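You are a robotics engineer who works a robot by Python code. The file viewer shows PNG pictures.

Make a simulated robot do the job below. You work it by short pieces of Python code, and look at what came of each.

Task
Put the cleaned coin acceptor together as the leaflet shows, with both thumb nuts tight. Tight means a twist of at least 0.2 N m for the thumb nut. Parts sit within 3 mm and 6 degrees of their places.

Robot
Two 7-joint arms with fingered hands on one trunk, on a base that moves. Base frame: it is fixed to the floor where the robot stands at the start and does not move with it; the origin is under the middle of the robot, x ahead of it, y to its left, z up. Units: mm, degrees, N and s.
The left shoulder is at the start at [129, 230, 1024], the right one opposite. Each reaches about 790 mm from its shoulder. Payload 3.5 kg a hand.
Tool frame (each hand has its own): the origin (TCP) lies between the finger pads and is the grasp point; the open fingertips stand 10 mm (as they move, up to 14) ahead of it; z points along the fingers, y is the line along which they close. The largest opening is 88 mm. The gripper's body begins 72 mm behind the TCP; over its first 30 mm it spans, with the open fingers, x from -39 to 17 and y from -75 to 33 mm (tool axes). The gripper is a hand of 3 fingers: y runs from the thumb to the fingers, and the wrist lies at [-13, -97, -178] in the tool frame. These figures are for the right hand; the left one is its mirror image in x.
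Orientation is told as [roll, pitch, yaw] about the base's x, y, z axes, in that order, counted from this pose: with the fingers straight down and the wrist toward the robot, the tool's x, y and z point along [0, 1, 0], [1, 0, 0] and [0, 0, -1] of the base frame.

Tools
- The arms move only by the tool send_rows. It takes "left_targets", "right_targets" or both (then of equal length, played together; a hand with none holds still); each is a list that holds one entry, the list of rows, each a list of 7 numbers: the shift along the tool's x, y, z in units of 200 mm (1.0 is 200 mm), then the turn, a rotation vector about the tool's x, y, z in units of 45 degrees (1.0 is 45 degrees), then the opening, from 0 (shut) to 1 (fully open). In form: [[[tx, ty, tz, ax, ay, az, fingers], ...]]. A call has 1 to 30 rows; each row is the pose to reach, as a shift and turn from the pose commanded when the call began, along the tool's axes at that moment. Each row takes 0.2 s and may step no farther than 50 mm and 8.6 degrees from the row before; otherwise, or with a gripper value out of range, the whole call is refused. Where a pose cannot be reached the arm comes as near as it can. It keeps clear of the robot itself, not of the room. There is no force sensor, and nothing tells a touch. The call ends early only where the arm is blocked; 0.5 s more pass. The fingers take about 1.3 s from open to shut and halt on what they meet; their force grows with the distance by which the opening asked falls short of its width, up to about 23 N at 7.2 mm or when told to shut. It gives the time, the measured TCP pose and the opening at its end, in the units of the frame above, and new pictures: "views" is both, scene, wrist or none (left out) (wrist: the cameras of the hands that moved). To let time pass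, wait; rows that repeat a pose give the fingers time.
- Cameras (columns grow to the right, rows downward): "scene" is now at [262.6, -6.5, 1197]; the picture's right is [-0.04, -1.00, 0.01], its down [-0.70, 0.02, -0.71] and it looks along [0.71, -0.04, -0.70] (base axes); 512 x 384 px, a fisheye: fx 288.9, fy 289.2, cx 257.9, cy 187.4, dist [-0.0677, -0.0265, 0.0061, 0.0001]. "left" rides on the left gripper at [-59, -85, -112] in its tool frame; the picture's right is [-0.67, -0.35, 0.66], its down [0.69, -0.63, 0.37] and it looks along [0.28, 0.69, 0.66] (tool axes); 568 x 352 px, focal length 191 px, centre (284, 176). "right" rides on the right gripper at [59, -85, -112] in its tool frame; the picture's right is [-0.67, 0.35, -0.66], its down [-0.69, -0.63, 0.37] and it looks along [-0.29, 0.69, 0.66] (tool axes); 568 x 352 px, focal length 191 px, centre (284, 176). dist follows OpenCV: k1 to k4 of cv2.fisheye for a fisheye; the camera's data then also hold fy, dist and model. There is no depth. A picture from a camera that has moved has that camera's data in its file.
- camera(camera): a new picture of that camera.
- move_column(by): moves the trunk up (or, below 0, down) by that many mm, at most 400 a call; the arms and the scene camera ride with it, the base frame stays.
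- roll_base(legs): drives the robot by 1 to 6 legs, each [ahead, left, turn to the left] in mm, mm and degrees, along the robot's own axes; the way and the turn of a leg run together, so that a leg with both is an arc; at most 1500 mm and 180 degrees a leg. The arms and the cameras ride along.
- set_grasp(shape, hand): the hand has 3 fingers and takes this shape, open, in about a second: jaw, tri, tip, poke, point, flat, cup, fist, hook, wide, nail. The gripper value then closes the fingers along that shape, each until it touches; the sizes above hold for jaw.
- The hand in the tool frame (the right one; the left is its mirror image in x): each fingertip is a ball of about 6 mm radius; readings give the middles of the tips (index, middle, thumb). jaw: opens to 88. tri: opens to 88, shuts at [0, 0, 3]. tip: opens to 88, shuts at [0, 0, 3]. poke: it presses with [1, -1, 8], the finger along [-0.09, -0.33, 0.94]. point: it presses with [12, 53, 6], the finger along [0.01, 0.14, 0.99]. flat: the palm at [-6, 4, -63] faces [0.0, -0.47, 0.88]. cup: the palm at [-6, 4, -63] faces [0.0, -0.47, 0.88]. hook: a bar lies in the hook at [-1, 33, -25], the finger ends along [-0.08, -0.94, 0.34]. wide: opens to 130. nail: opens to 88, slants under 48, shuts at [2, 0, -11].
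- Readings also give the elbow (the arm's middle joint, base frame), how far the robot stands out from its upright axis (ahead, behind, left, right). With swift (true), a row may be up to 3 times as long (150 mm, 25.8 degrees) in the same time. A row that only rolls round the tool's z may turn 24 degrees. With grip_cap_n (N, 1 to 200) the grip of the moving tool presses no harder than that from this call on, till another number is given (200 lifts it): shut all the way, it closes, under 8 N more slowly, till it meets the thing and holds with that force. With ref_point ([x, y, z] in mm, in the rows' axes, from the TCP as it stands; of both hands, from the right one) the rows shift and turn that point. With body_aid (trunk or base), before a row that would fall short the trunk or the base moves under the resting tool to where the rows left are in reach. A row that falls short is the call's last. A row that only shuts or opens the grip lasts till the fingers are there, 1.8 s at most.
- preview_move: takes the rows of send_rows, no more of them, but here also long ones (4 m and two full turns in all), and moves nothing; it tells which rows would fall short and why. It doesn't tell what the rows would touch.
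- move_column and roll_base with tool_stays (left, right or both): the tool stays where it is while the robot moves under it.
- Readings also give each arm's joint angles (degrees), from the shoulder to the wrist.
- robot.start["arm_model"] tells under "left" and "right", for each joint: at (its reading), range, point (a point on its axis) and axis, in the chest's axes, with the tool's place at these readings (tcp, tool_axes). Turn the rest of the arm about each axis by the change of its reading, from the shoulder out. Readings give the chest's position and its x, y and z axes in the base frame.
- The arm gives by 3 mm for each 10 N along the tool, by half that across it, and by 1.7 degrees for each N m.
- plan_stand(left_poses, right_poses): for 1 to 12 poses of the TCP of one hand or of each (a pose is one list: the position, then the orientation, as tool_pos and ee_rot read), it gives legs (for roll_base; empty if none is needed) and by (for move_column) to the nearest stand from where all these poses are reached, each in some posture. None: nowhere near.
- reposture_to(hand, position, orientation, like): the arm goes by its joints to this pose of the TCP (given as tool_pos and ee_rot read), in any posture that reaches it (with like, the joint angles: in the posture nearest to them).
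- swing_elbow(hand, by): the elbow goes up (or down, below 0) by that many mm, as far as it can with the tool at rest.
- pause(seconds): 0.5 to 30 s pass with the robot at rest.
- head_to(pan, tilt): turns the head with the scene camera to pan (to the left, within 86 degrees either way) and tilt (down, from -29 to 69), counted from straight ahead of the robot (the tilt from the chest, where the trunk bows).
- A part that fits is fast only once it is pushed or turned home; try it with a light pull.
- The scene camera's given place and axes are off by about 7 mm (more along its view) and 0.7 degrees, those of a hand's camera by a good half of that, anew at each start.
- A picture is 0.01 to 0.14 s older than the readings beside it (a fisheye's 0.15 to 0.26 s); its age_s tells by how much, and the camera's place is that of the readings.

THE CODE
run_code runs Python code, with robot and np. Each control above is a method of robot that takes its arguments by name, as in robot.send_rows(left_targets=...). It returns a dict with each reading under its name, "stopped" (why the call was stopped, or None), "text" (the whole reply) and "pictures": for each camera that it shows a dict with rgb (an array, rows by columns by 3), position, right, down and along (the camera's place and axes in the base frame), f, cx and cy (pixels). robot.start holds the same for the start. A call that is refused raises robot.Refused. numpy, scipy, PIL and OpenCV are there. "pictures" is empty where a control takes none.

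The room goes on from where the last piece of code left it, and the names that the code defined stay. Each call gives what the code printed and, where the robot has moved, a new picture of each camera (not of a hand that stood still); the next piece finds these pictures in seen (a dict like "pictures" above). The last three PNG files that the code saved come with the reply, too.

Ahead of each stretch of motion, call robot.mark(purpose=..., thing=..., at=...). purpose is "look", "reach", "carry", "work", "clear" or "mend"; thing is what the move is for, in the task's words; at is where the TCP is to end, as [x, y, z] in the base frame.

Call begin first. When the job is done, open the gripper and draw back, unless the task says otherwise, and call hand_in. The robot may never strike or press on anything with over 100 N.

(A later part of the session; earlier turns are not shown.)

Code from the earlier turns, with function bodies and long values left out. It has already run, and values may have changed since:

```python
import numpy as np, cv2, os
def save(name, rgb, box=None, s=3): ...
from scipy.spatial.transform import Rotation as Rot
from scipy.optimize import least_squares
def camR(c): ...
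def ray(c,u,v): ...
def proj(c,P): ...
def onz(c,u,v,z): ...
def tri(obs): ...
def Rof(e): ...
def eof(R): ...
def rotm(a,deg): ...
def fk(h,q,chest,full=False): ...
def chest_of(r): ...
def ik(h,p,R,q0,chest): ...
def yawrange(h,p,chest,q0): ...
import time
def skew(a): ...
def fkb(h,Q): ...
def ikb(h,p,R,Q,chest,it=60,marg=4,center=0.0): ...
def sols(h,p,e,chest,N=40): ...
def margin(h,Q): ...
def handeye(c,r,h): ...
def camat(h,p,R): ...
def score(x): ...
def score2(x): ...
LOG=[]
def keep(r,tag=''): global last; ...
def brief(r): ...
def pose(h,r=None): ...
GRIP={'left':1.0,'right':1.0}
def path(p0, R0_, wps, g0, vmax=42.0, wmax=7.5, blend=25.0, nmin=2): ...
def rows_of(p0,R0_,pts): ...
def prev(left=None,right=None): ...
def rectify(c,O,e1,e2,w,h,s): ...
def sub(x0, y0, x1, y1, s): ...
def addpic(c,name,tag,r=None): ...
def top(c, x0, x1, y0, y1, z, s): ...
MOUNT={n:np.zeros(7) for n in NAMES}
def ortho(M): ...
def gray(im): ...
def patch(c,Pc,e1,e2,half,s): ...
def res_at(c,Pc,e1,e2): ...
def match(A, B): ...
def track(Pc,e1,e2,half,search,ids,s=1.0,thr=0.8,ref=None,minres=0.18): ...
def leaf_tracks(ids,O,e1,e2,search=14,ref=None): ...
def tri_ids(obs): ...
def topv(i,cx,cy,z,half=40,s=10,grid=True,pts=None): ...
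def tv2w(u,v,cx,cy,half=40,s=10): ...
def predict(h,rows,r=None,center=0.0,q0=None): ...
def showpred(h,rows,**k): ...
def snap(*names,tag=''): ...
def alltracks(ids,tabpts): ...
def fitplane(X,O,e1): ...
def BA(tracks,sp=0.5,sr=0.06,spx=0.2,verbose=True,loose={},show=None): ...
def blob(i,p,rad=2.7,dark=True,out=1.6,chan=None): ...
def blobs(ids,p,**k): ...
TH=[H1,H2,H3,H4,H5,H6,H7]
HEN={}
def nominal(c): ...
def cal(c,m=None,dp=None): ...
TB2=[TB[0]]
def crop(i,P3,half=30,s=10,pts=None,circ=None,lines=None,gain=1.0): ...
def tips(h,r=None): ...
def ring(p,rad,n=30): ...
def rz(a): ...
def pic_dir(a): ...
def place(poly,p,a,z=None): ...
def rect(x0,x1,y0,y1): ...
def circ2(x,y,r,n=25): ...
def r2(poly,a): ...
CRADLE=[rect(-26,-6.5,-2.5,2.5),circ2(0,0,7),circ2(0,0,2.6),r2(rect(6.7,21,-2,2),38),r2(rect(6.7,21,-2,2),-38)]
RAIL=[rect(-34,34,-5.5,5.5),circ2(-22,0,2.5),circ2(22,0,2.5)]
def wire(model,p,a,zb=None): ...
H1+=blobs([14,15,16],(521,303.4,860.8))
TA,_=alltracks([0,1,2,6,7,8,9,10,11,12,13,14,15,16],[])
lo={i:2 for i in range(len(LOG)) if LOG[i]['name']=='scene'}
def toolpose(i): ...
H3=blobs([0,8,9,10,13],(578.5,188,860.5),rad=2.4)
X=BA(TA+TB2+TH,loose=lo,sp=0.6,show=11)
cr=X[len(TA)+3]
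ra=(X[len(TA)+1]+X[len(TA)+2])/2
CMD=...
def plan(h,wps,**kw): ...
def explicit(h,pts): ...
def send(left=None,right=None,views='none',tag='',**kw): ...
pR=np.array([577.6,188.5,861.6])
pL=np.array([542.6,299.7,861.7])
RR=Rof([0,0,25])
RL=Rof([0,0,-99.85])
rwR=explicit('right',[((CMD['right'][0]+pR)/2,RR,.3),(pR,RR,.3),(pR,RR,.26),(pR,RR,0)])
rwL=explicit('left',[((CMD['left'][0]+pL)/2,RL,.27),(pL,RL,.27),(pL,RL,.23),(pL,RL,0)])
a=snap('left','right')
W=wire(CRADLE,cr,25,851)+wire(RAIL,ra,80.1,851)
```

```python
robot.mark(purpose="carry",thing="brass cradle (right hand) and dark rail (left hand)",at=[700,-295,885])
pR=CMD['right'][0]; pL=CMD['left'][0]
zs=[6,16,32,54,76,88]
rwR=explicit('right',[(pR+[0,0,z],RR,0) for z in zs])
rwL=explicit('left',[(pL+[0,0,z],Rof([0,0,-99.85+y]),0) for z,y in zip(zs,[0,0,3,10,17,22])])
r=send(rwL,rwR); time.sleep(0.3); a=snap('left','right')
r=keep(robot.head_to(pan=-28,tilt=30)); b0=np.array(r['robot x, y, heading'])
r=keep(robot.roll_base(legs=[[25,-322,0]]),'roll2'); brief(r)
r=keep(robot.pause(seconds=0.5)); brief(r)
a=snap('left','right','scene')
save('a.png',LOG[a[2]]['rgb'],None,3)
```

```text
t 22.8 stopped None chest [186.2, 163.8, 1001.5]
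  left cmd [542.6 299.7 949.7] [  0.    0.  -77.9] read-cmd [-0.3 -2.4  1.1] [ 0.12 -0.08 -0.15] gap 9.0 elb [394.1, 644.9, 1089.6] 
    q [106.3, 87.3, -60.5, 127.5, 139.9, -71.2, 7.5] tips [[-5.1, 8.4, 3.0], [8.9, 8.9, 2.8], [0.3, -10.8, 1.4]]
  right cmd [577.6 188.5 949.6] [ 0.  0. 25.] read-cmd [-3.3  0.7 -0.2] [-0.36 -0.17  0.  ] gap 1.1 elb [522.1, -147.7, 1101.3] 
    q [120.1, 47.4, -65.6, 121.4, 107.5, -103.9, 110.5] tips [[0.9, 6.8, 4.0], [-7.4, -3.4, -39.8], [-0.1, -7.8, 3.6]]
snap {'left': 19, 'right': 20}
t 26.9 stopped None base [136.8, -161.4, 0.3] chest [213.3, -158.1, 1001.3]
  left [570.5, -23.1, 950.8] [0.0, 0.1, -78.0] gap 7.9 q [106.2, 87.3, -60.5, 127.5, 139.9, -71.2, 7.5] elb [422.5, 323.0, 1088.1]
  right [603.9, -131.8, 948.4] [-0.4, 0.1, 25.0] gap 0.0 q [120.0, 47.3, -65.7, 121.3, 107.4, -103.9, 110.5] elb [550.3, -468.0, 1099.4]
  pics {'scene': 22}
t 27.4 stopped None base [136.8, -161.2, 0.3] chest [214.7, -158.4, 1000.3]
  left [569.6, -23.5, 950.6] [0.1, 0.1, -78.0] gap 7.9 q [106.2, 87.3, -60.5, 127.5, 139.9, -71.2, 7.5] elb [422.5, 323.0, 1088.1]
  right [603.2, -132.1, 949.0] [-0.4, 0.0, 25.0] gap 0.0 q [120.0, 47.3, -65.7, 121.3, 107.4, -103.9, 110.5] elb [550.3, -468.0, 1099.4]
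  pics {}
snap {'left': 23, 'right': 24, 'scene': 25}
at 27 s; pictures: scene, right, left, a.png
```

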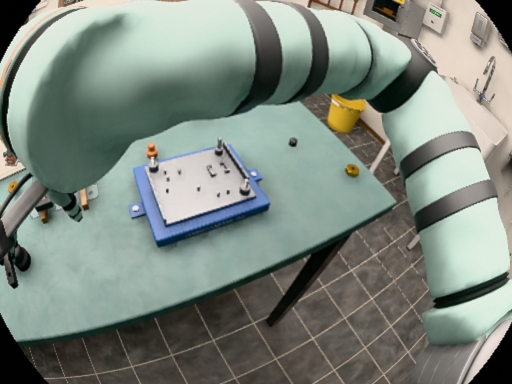

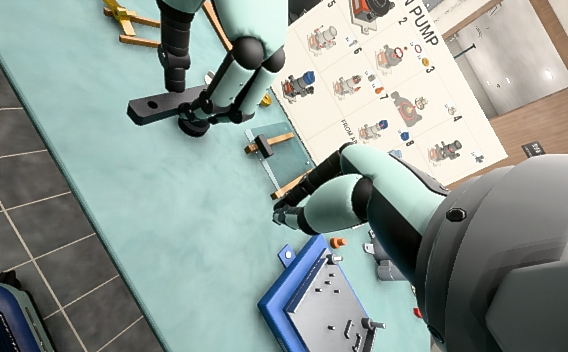

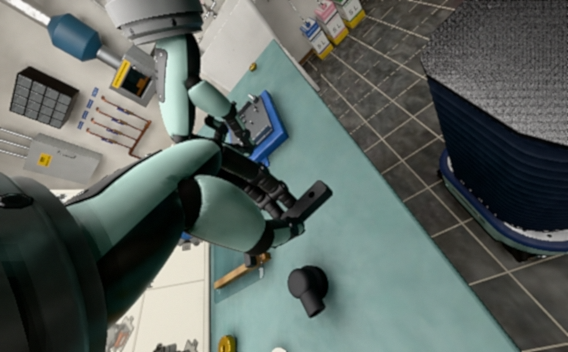

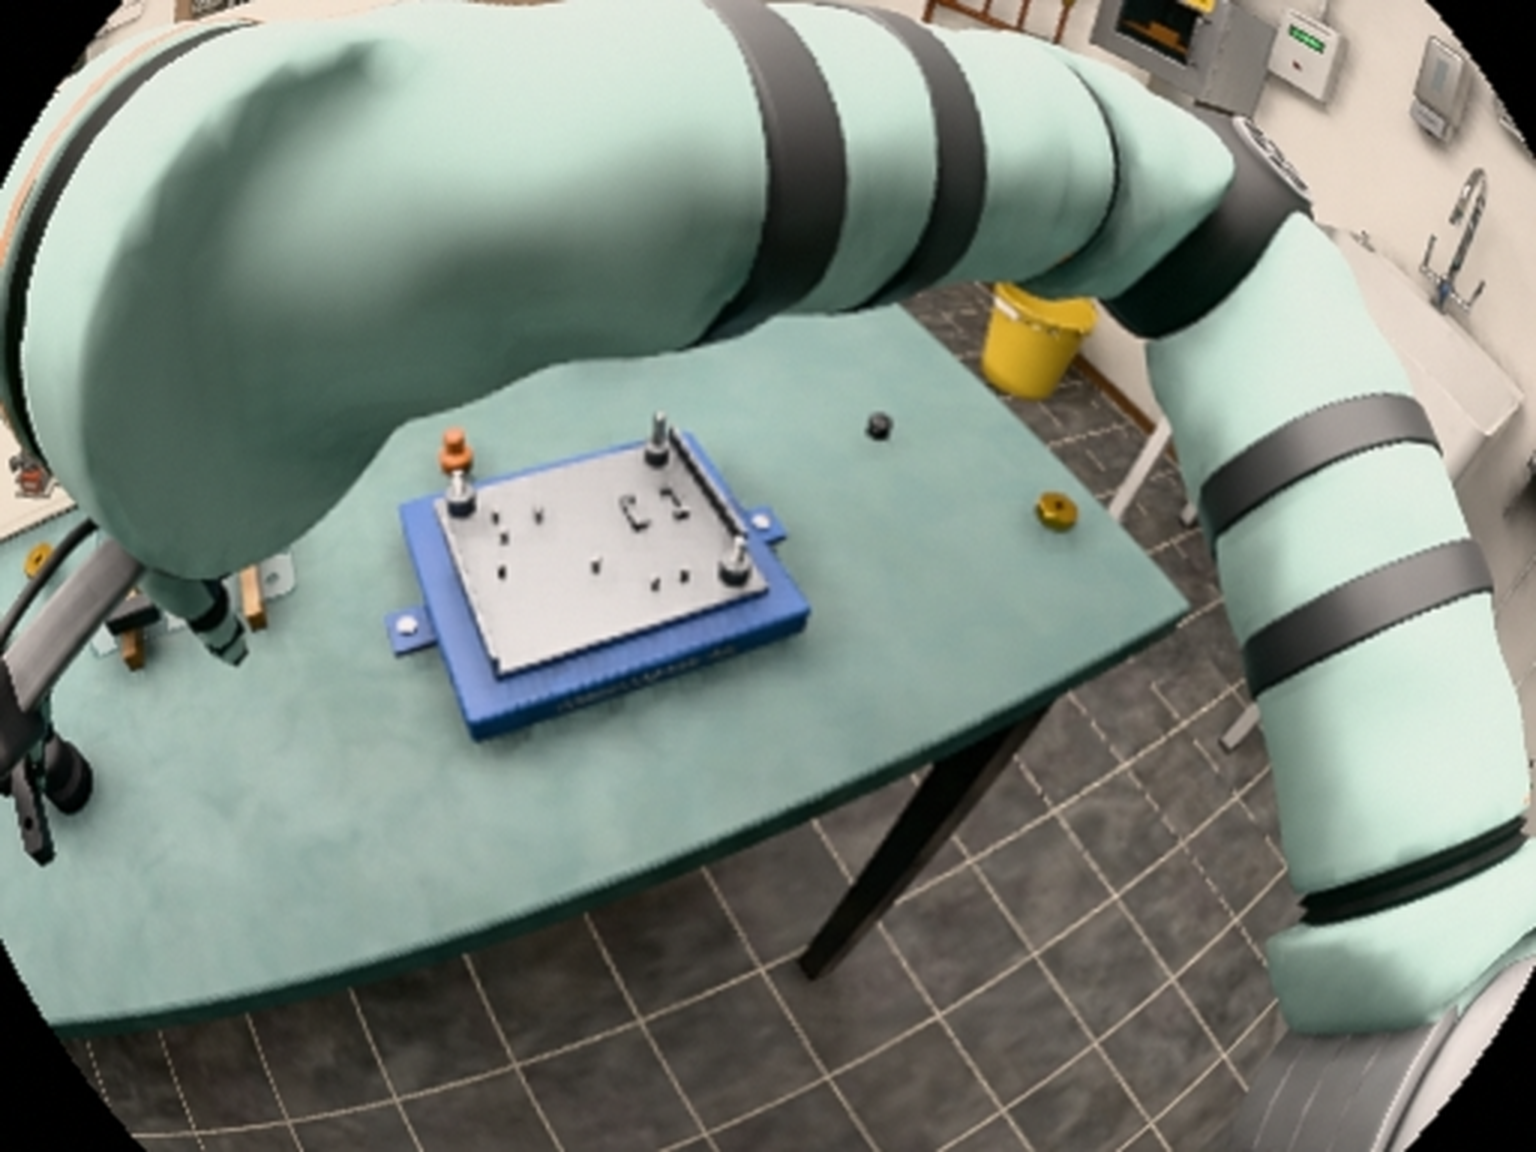

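```python
save('a.png',LOG[20]['rgb'],None,2.5)
save('b.png',np.vstack([np.hstack([topv(i,605,155,855,70,5) for i in(9,20)]),np.hstack([topv(i,605,155,855,70,5) for i in(24,18)])]),None,1)
save('c.png',np.hstack([crop(24,[590,160,855],40,9),crop(20,[590,160,855],40,9)]),None,1)
```

```text
at 27 s; pictures: a.png, b.png, c.png
```

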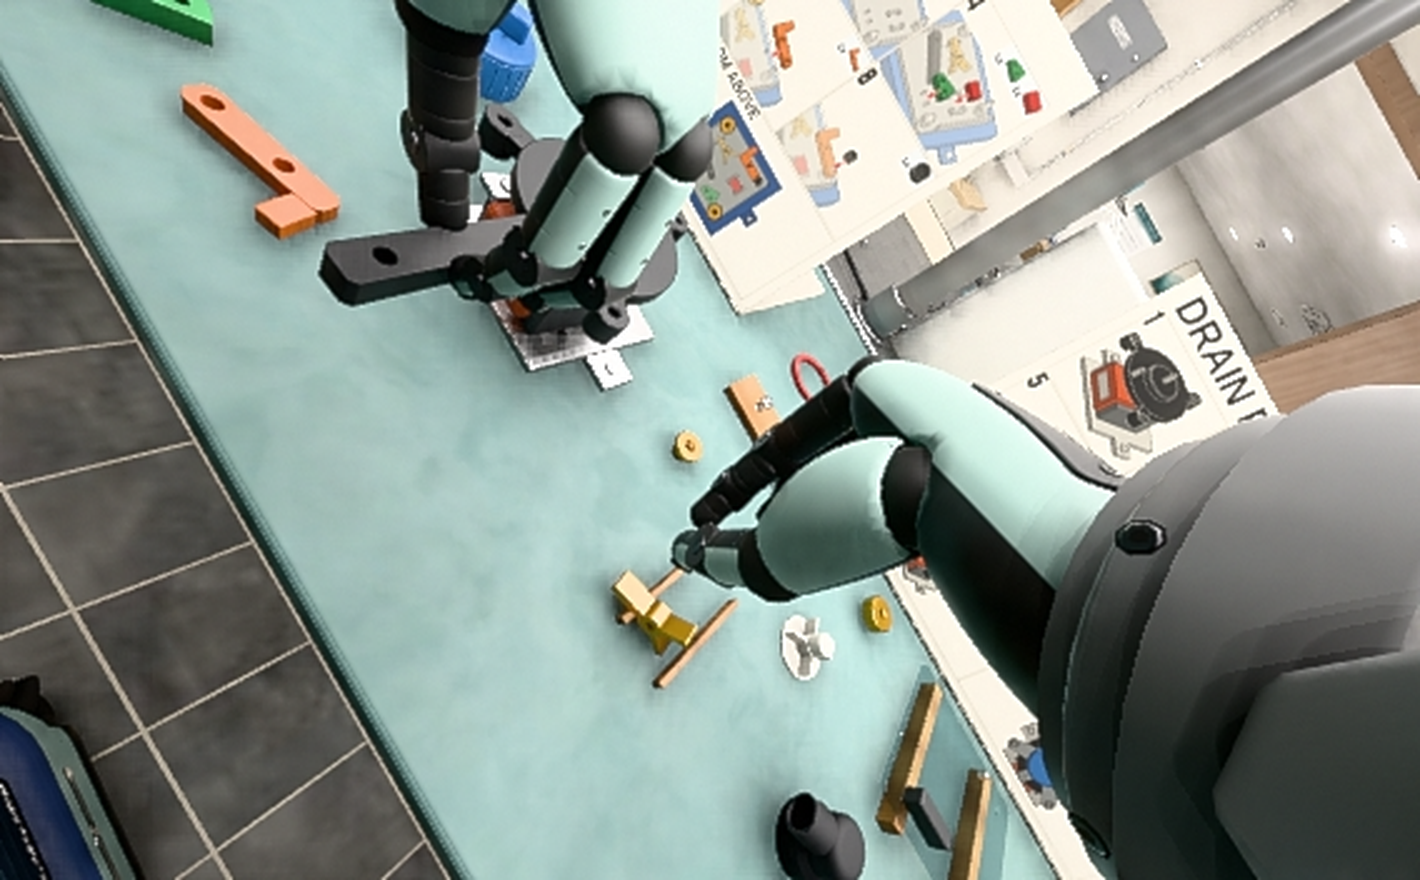

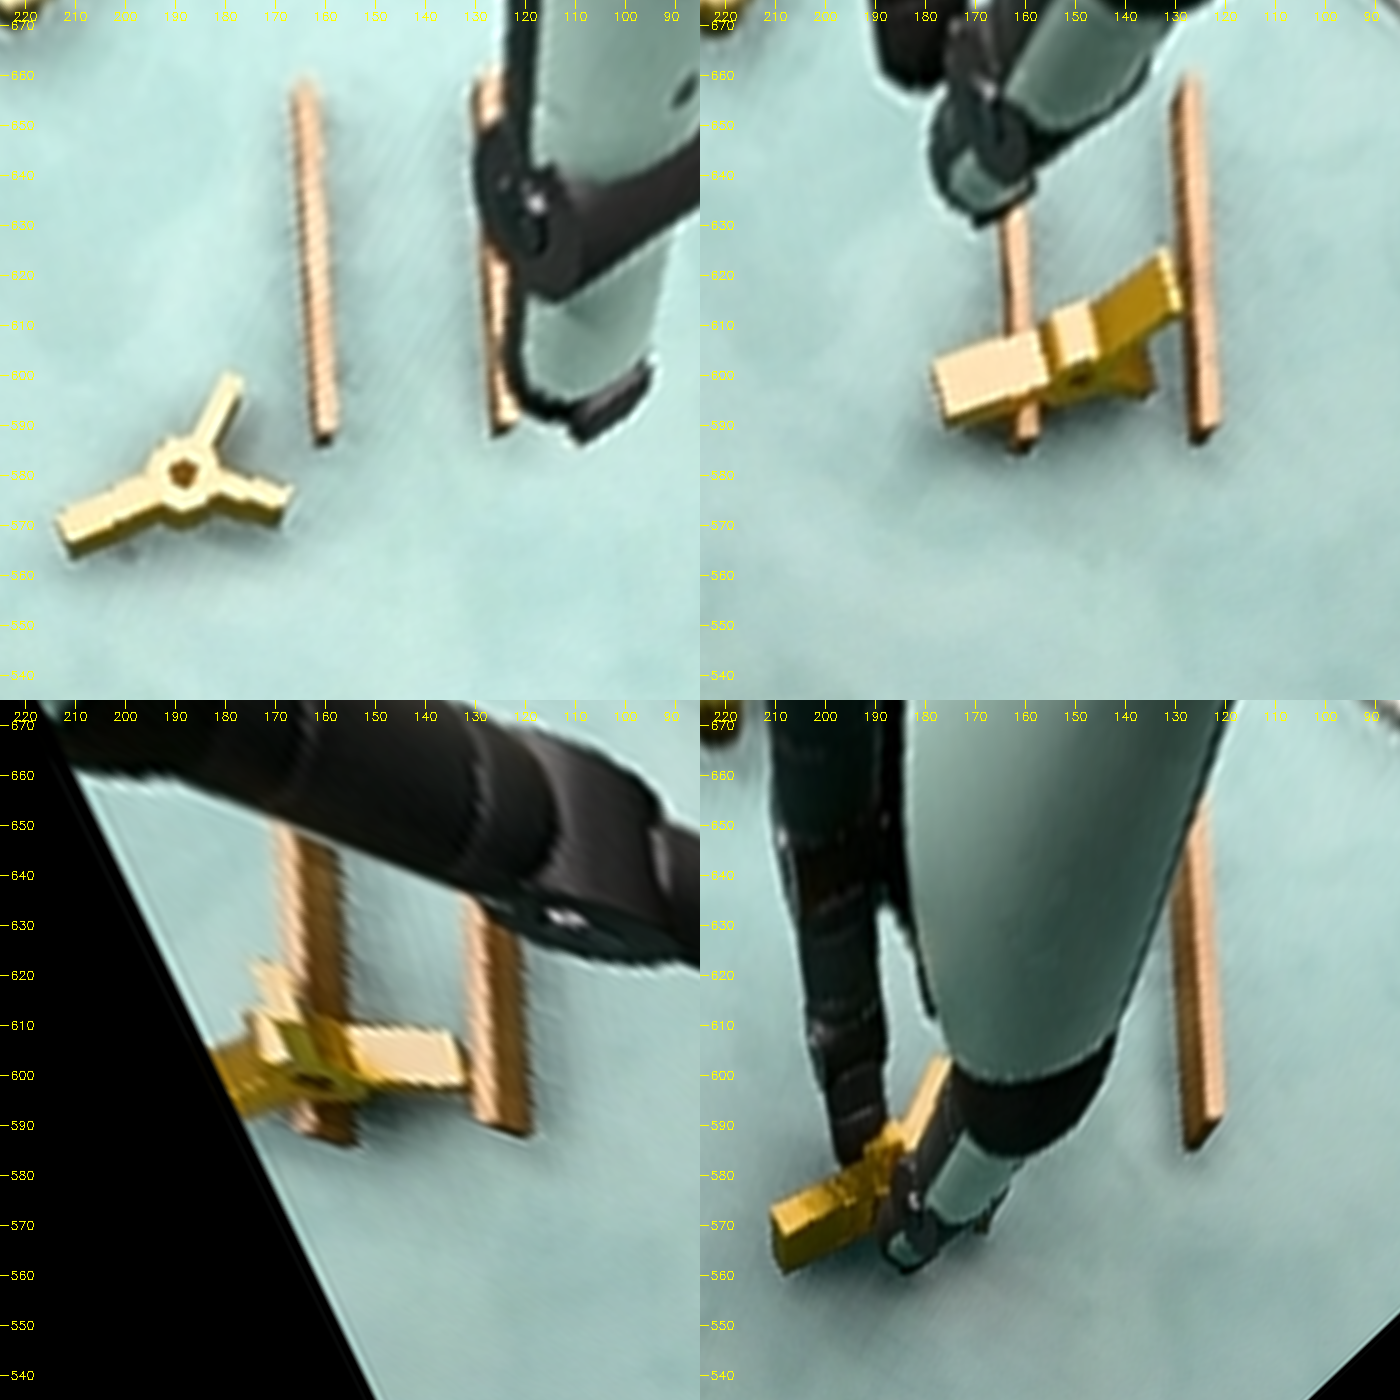

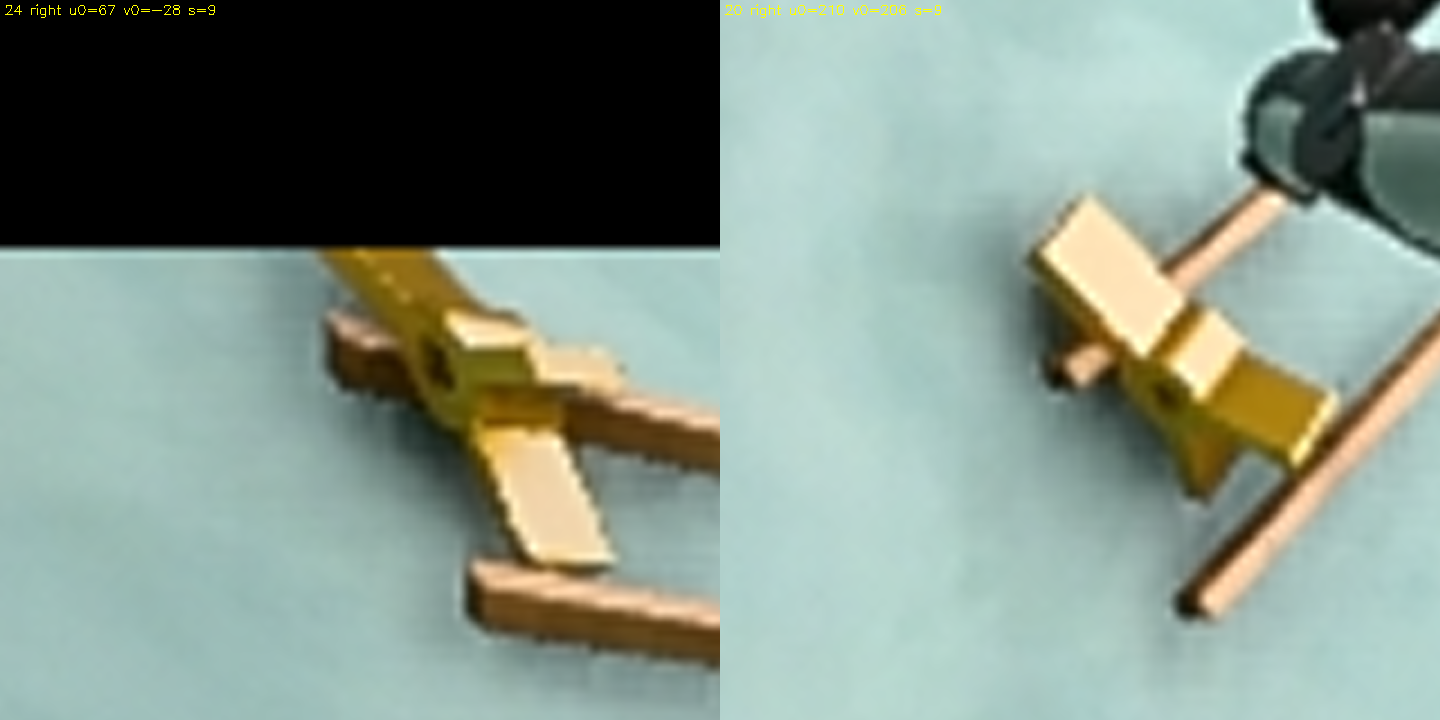

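```python
def rawcrop(i,u,v,half=30,s=10,gain=1.):
    M=np.array([[s,0,-(u-half)*s],[0,s,-(v-half)*s]],float)
    im=cv2.warpAffine(np.ascontiguousarray(LOG[i]['rgb']),M,(2*half*s,2*half*s),flags=cv2.INTER_CUBIC)
    im=(255*(im/255.)**(1/gain)).astype(np.uint8)
    cv2.putText(im,'%d u0=%d v0=%d s=%d'%(i,u-half,v-half,s),(4,14),0,0.45,(255,255,0),1); return im
save('a.png',np.hstack([rawcrop(i,298,208,40,6,1.8) for i in(17,19,23)]),None,1)
for i in(19,23):
    print(match(LOG[17]['rgb'][186:200,309:323].astype(np.float32),LOG[i]['rgb'][181:205,304:328].astype(np.float32)))
cir=[(p,5.3) for p in tips('left',LOG[24]['r'])]
save('b.png',np.hstack([crop(24,pose('left')[0],60,6,circ=cir,gain=1.8),crop(19,[598,152,862],40,9,gain=1.2)]),None,1)
def px(i,u0,v0,s,x,y): return (i,u0+x/s,v0+y/s)
for nm,o in dict(hole=[px(24,67,-28,9,440,368),px(20,210,206,9,1166-720,396)],
                 topnear=[px(24,67,-28,9,445,313),px(20,210,206,9,1297-720,462)],
                 topfar=[px(24,67,-28,9,512,320),px(20,210,206,9,1337-720,405)],
                 lownear=[px(24,67,-28,9,533,565),px(20,210,206,9,1203-720,495)],
                 stickR=[px(24,67,-28,9,470,565),px(20,210,206,9,1200-720,600)],
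                 stickL=[px(24,67,-28,9,330,318),px(20,210,206,9,1065-720,365)]).items(): print(nm,tri_ids(o))
```

```text
(array([0.32, 1.72]), np.float32(0.96379983))
(array([ 1.54, -0.04]), np.float32(0.95849335))
hole (array([594.49, 151.23, 863.05]), [array([-0.3,  0.1]), array([ 0.2, -0.1])])
topnear (array([592.19, 139.28, 881.14]), [array([ 2.5, -0.7]), array([-1.9,  1.4])])
topfar (array([600.14, 141.53, 881.81]), [array([ 3.2, -1. ]), array([-2.4,  1.8])])
lownear (array([599.21, 134.01, 852.46]), [array([-0.2,  0. ]), array([ 0.1, -0.1])])
stickR (array([588.81, 125.43, 857.69]), [array([-0.5,  0.1]), array([ 0.4, -0.3])])
stickL (array([586.94, 161.55, 857.38]), [array([-0.6,  0.1]), array([ 0.5, -0.3])])
at 27 s; pictures: a.png, b.png
```

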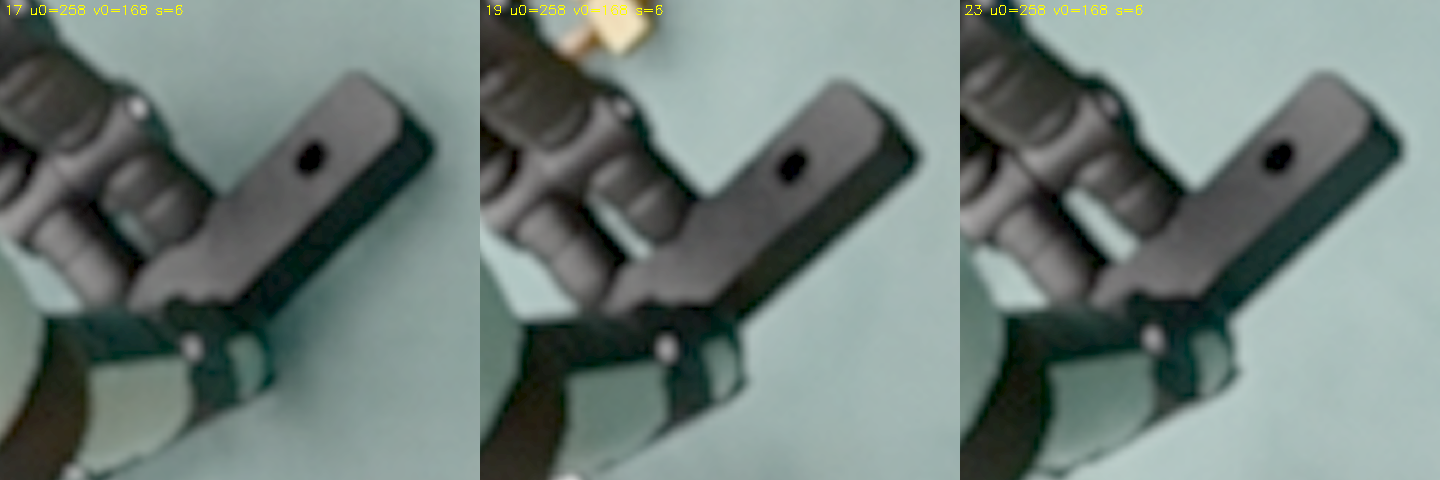

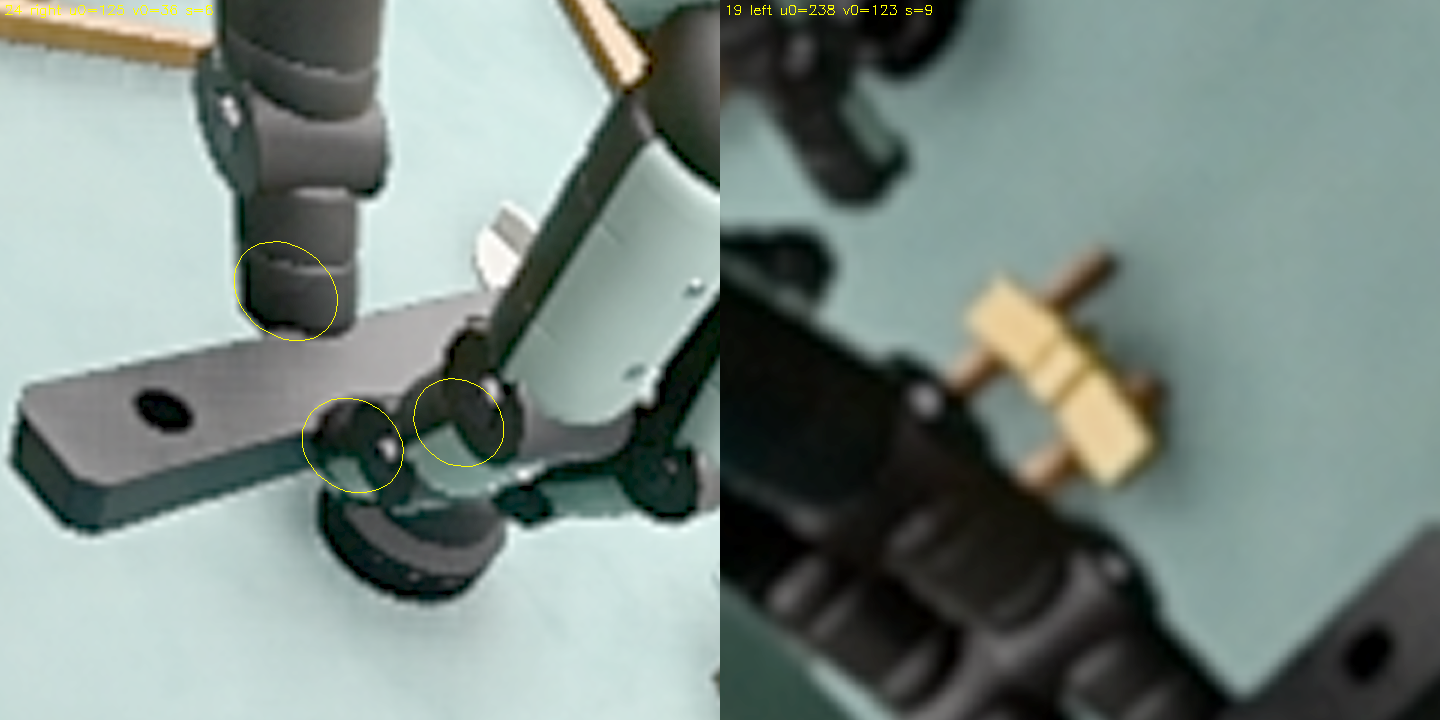

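```python
ids=[0,1,2,6,7,8,9,10,11,12,13,14,15,16,18,20,23,24,25]
TA,TB=alltracks(ids,[((659.7,-201.7,857.7),8)])
save('a.png',np.hstack([topv(24,675,-305,876,90,4),topv(25,675,-305,876,90,4)]),None,1)
save('b.png',rawcrop(24,335,300,52,13),None,1)
save('c.png',rawcrop(25,200,185,62,11),None,1)
print([[o[0] for o in t] for t in TB])
```

```text
[[25, 24, 2, 7, 0, 1]]
at 27 s; pictures: a.png, b.png, c.png
```

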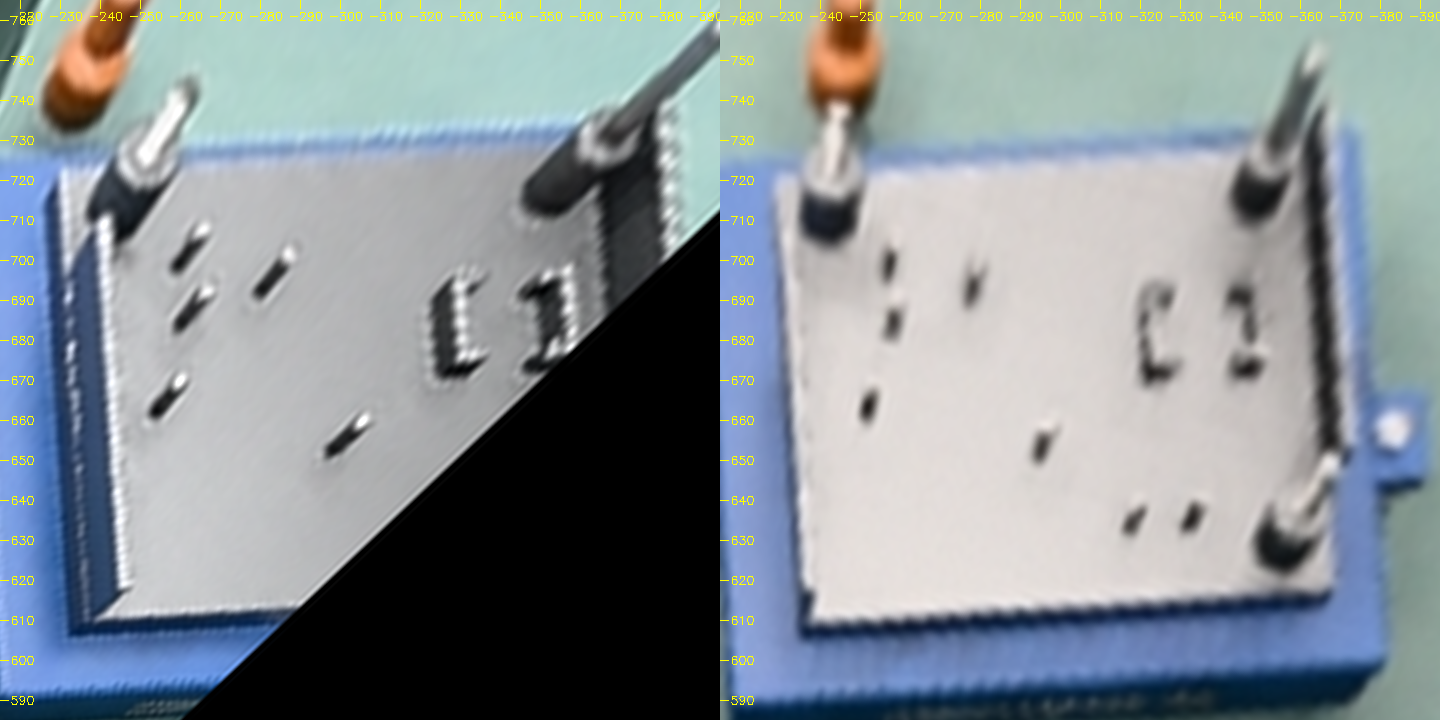

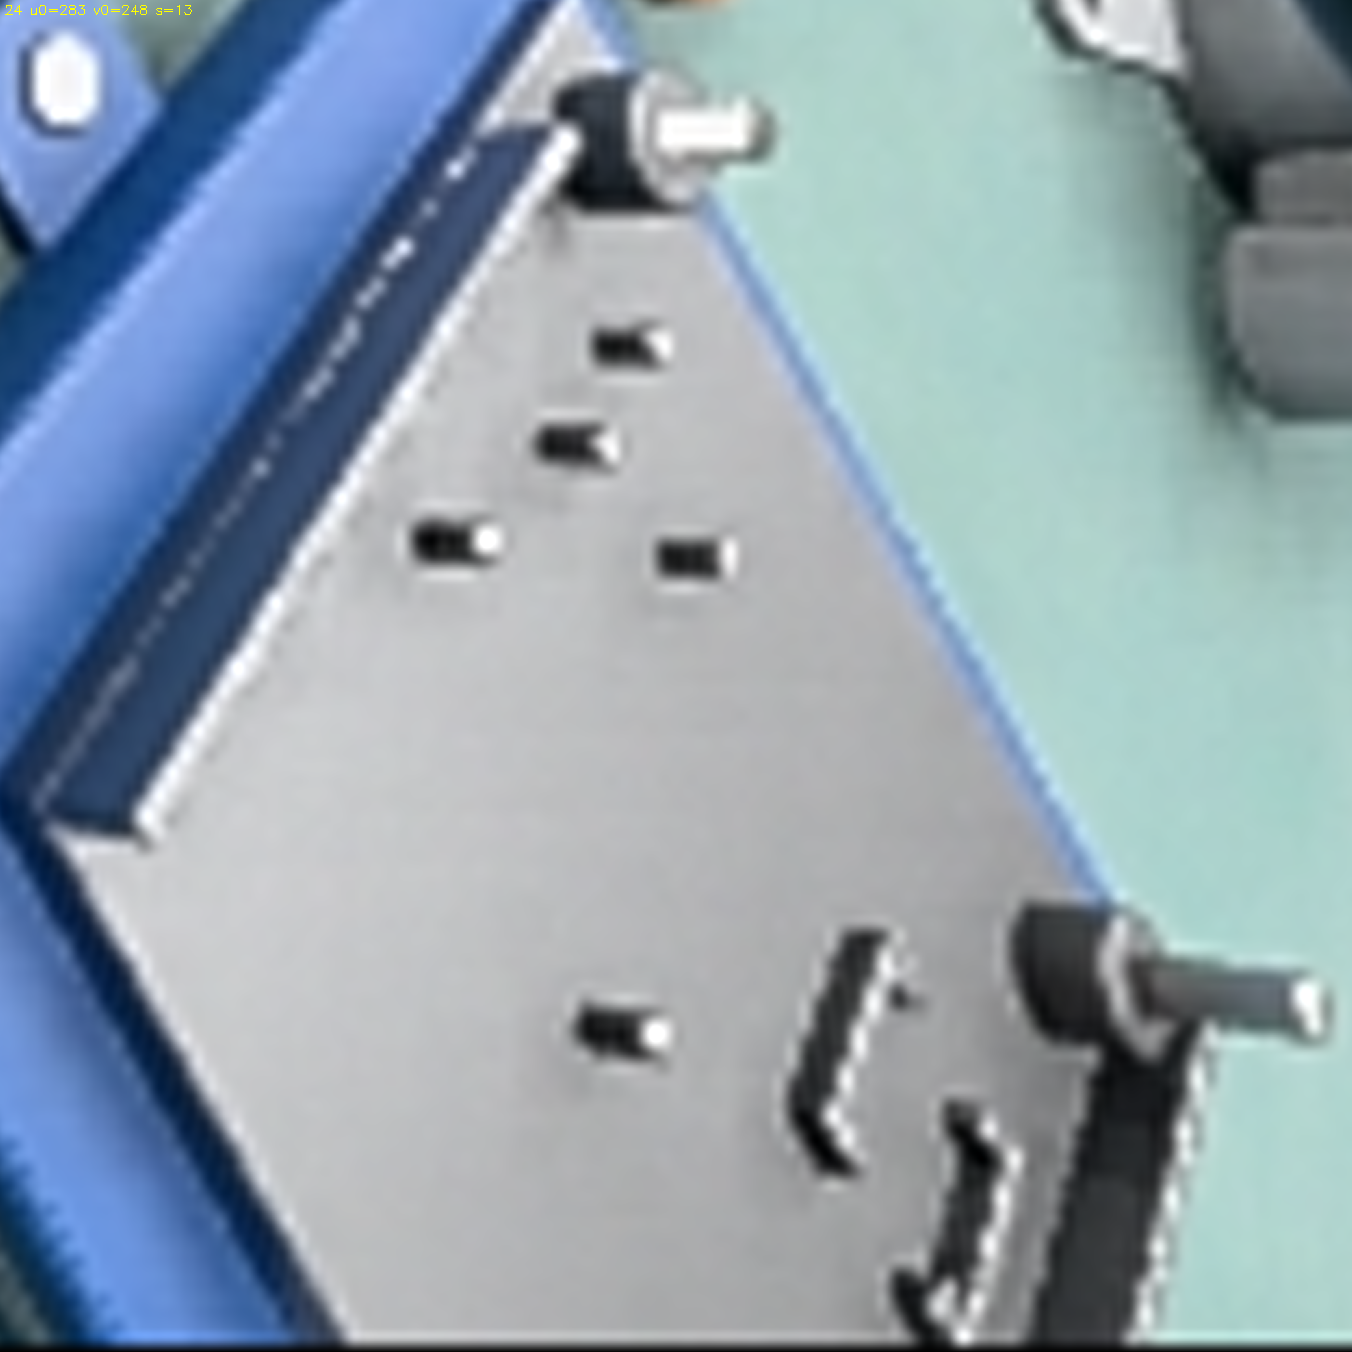

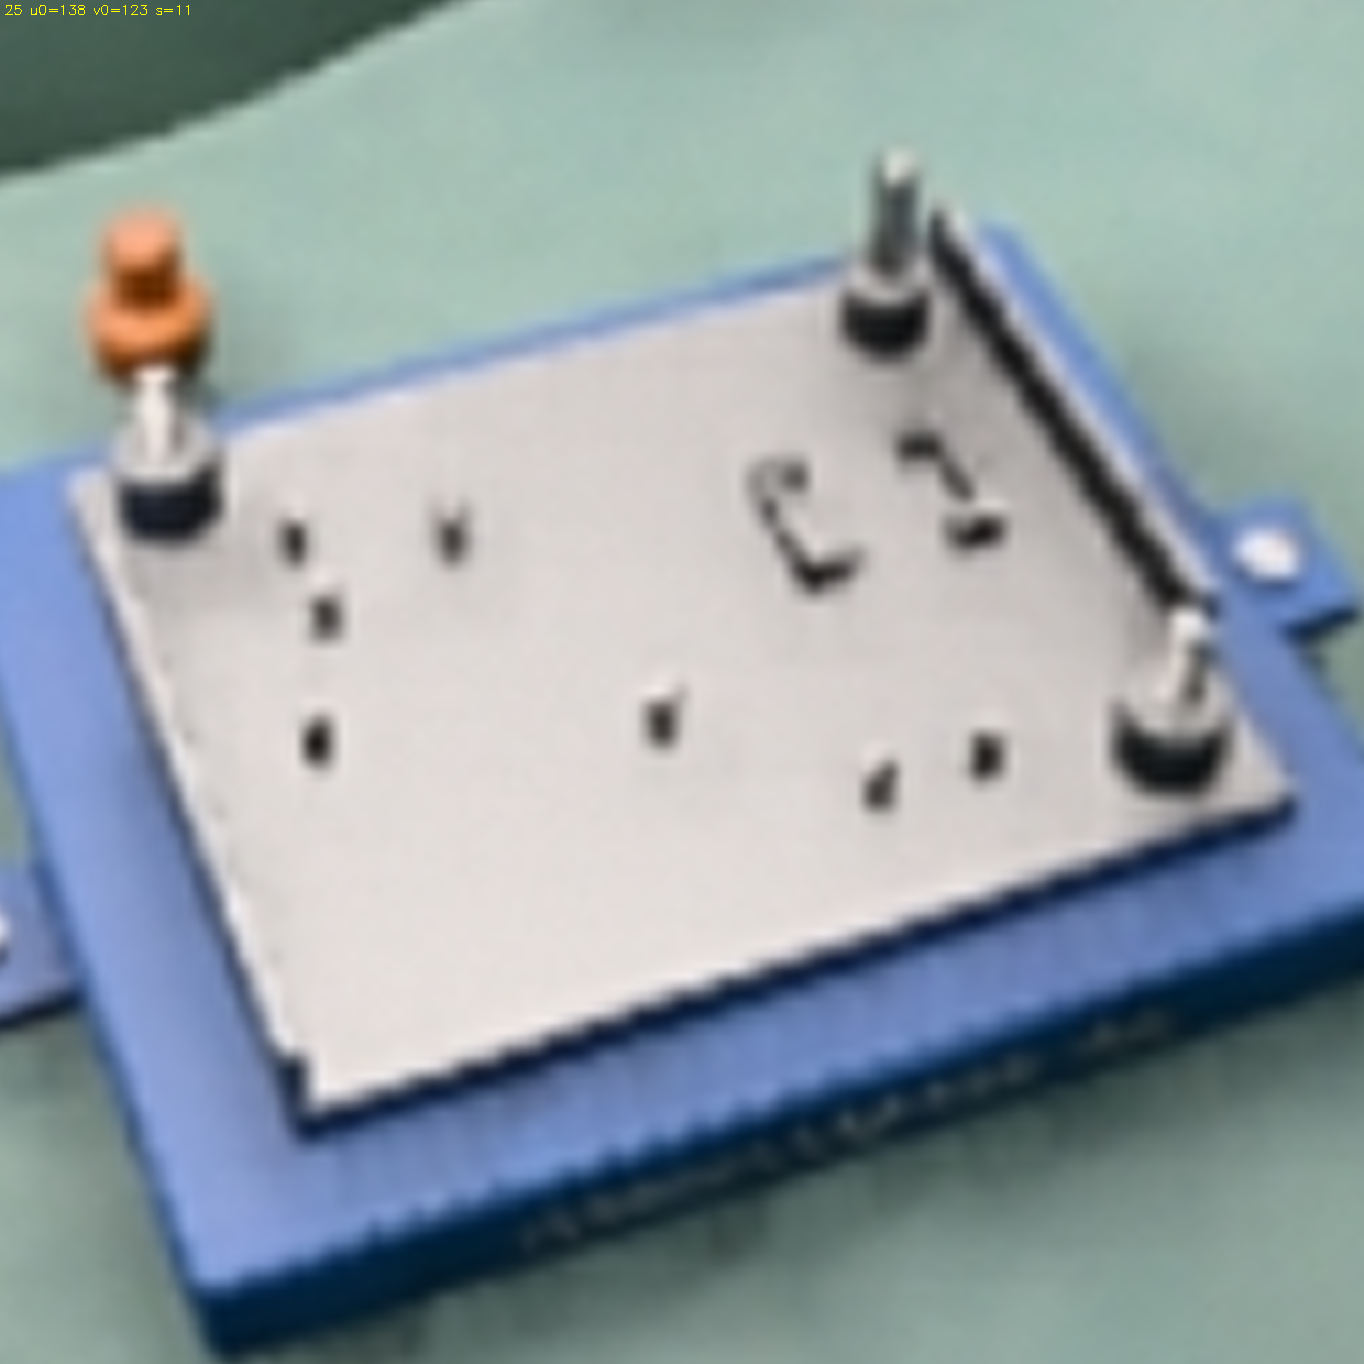

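```python
def recmd(*hs,n=None):
    for h in hs or('left','right'):
        p,R=pose(h); CMD[h]=(p,R)
robot.mark(purpose="mend",thing="brass cradle",at=[599,152,866])
r=keep(robot.roll_base(legs=[[0,320,0]]),'roll3'); brief(r); recmd()
pR=np.array([599.4,152.3,912.])
r=send(right=plan('right',[(pR,Rof([0,0,13]),.42)],vmax=18),grip_cap_n=6); time.sleep(0.3); a=snap('left','right')
save('a.png',np.hstack([crop(a[1],[598,152,864],30,12,gain=1.3),crop(a[0],[598,152,864],30,12,gain=1.3)]),None,1)
```

```text
t 30.0 stopped None base [136.8, 164.0, 0.5] chest [211.2, 164.6, 1000.7]
  left [566.8, 301.5, 951.7] [0.1, 0.1, -77.9] gap 7.8 q [106.2, 87.3, -60.5, 127.5, 139.9, -71.2, 7.4] elb [418.6, 647.2, 1087.4]
  right [600.4, 192.7, 949.4] [-0.4, 0.0, 25.2] gap 0.0 q [120.0, 47.3, -65.7, 121.3, 107.4, -103.9, 110.5] elb [550.3, -147.7, 1101.4]
  pics {'scene': 26}
t 31.5 stopped None chest [211.4, 164.0, 1002.3]
  right cmd [599.4 152.3 912. ] [ 0.  0. 13.] read-cmd [-1.2 -1.6  1.2] [ 0.05 -0.19  0.1 ] gap 35.6 elb [543.9, -166.9, 1098.9] 
    q [119.5, 52.3, -72.3, 128.9, 104.7, -106.3, 126.3] tips [[-0.2, 22.9, 2.9], [-6.9, -3.4, -39.9], [-0.4, -24.8, 3.5]]
snap {'left': 27, 'right': 28}
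at 32 s; pictures: scene, right, left, a.png
```

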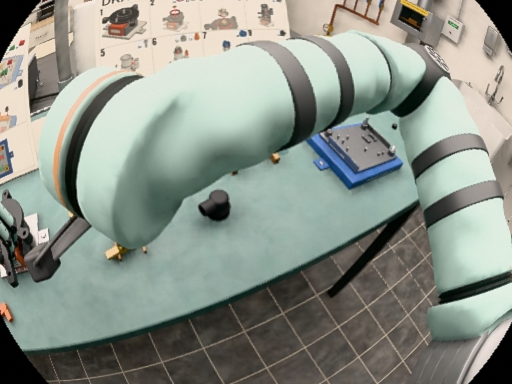

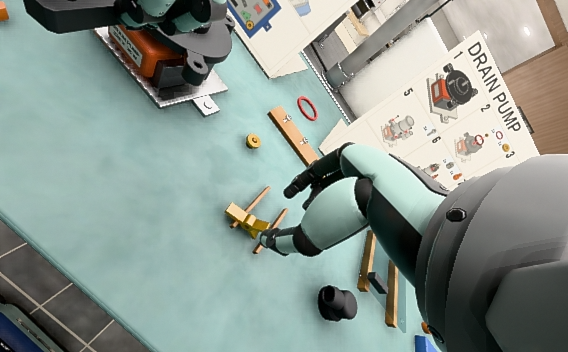

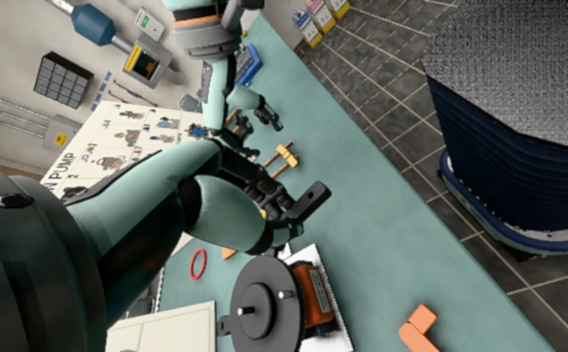

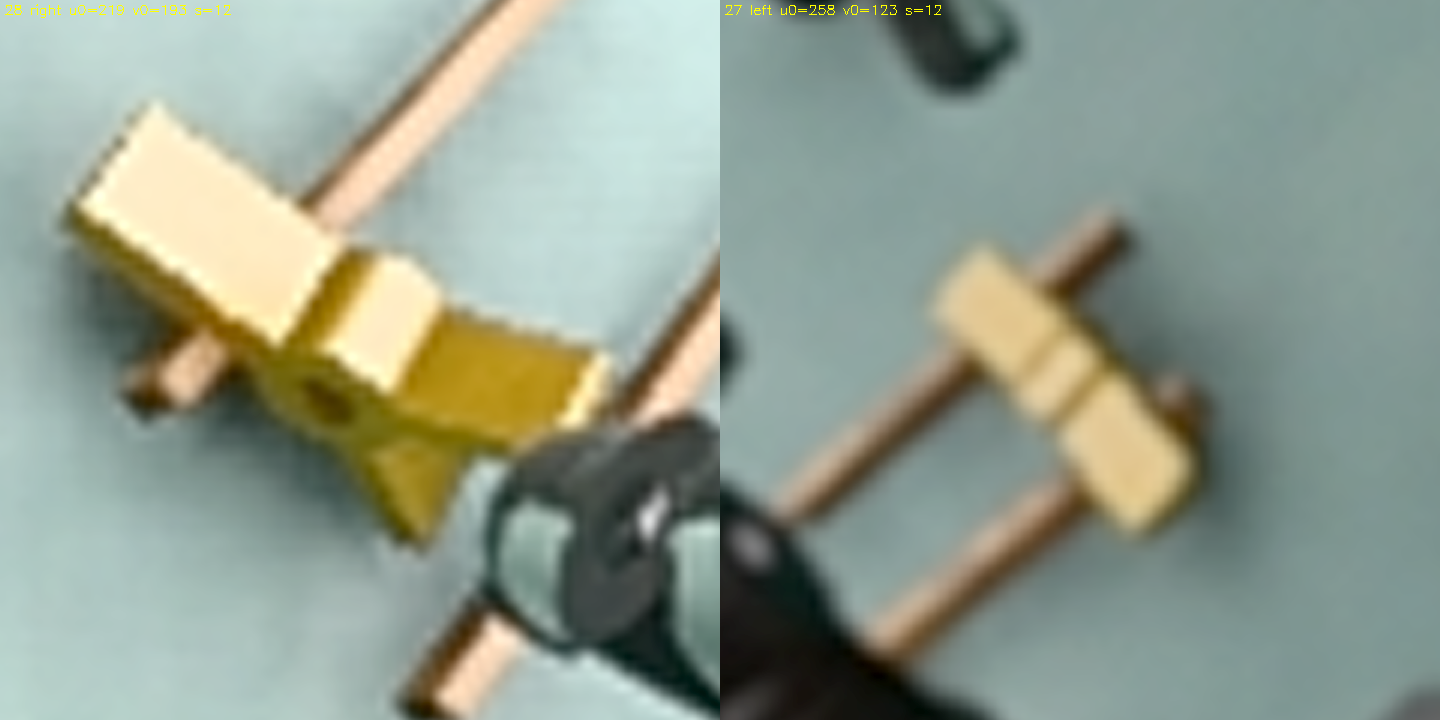

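```python
def cpx(i,P3,half,s,x,y):
    u,v=proj(cal(i),P3)[0]; return (i,int(round(u))-half+x/s,int(round(v))-half+y/s)
def fit_pose(obs,p0,R0_,sp=None,sr=None):
    def f(x):
        R=Rot.from_rotvec(x[3:],degrees=True).as_matrix()@R0_
        e=[proj(cal(o[0]),p0+x[:3]+R@np.array(m,float))[0]-o[1:] for m,o in obs]
        e=np.concatenate(e)
        if sp is not None: e=np.r_[e,0.3*x[:3]/sp]
        if sr is not None: e=np.r_[e,0.3*x[3:]/sr]
        return e
    s=least_squares(f,np.zeros(6)); R=Rot.from_rotvec(s.x[3:],degrees=True).as_matrix()@R0_
    print('rms',np.sqrt((s.fun**2).mean()).round(2)); return p0+s.x[:3],R
c28=lambda x,y:cpx(28,[598,152,864],30,12,x,y); c20=lambda x,y:(20,210+(x-720)/9,206+y/9); c24=lambda x,y:(24,67+x/9,-28+y/9); c27=lambda x,y:cpx(27,[598,152,864],30,12,x-720,y)
obs=[((-26,2.5,5),c28(78,212)),((-26,2.5,-5),c28(153,103)),((-6.5,2.5,5),c28(280,347)),((-6.5,2.5,-5),c28(345,243)),((0,0,5),c28(325,405)),
     ((-26,2.5,5),c20(1033,252)),((-26,2.5,-5),c20(1089,193)),((0,0,5),c20(1166,396)),((-6.5,2.5,5),c20(1143,356)),((-6.5,2.5,-5),c20(1187,300)),((0,0,5),c24(440,368)),
     ((-26,2.5,5),c27(1198,468)),((-26,2.5,-5),c27(1138,538))]
R_=np.array([[0.2,-1,0],[0,0,1],[-1,-0.2,0]]).T; R_=ortho(R_)
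pc,Rc=fit_pose(obs,np.array([599,152,863.]),R_); print(pc,Rc,np.degrees(np.arctan2(-Rc[1,2],-Rc[0,2])))
def wire3(model,p,R,z0,z1):
    return [p+np.c_[q,np.full(len(q),z1)]@R.T for q in model]+[(p+np.c_[q,np.full(len(q),z0)]@R.T,(0,255,255)) for q in model if len(q)!=25 or np.ptp(q[:,0])>8]
W=wire3(CRADLE,pc,Rc,-5,5)
save('a.png',np.hstack([crop(28,[598,152,864],30,12,gain=1.3,lines=W),crop(27,[598,152,864],30,12,gain=1.3,lines=W)]),None,1)
p,R=toolpose(28); print(p,R.T@(pc-p))
```

```text
rms 0.42
[599.32 152.45 863.58] [[ 0.19 -0.2  -0.96]
 [-0.95  0.19 -0.23]
 [ 0.23  0.96 -0.16]] 13.436646056821138
[598.3  150.82 913.05] [ 1.36  1.16 49.47]
at 32 s; pictures: a.png
```

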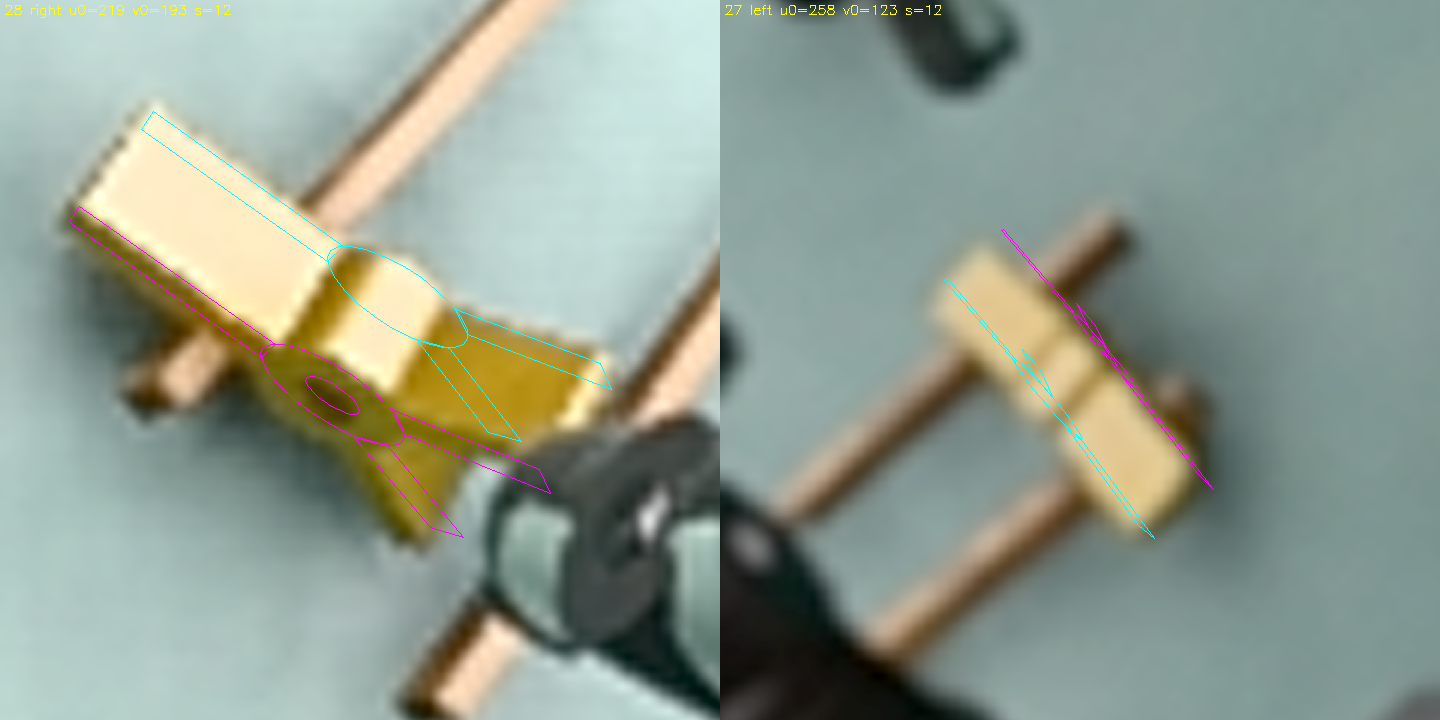

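```python
def shift(h,d): CMD[h]=(CMD[h][0]+np.asarray(d,float),CMD[h][1])
shift('right',[-0.7,-1.0,0.7])
RR=Rof([0,0,13.2]); pR=np.array([599.3,152.2,866.6])
rw=plan('right',[(pR,RR,.27)],vmax=14); rw.append(rw[-1][:6]+[0.])
r=send(right=rw,grip_cap_n=6)
if r['right_finger_gap']>4:
    r=send(right=explicit('right',[(pR+[0,0,z],RR,0) for z in (5,12,18)]))
time.sleep(0.3); a=snap('left','right')
save('a.png',np.hstack([crop(a[1],pose('right')[0],30,12,gain=1.3),crop(a[0],pose('right')[0],30,12,gain=1.3)]),None,1)
```

```text
t 34.3 stopped None chest [211.4, 163.9, 1002.3]
  right cmd [599.3 152.2 866.6] [ 0.   0.  13.2] read-cmd [ 0.5 -0.7 -0.8] [ 0.05 -0.19 -0.1 ] gap 4.2 elb [552.5, -164.0, 1071.9] 
    q [114.0, 50.0, -76.0, 130.7, 96.0, -105.2, 128.9] tips [[1.7, 7.0, 4.5], [-6.9, -2.7, -43.6], [0.0, -10.2, 1.9]]
t 35.4 stopped None chest [211.4, 163.9, 1002.3]
  right cmd [599.3 152.2 884.6] [ 0.   0.  13.2] read-cmd [ 0.1  0.  -1.1] [ 0.05 -0.19 -0.1 ] gap 4.3 elb [548.4, -167.8, 1084.8] 
    q [116.4, 50.9, -74.8, 130.1, 99.3, -105.3, 128.0] tips [[1.7, 7.0, 4.5], [-6.7, -2.3, -47.9], [0.0, -10.2, 1.9]]
snap {'left': 29, 'right': 30}
at 35 s; pictures: scene, right, a.png
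```

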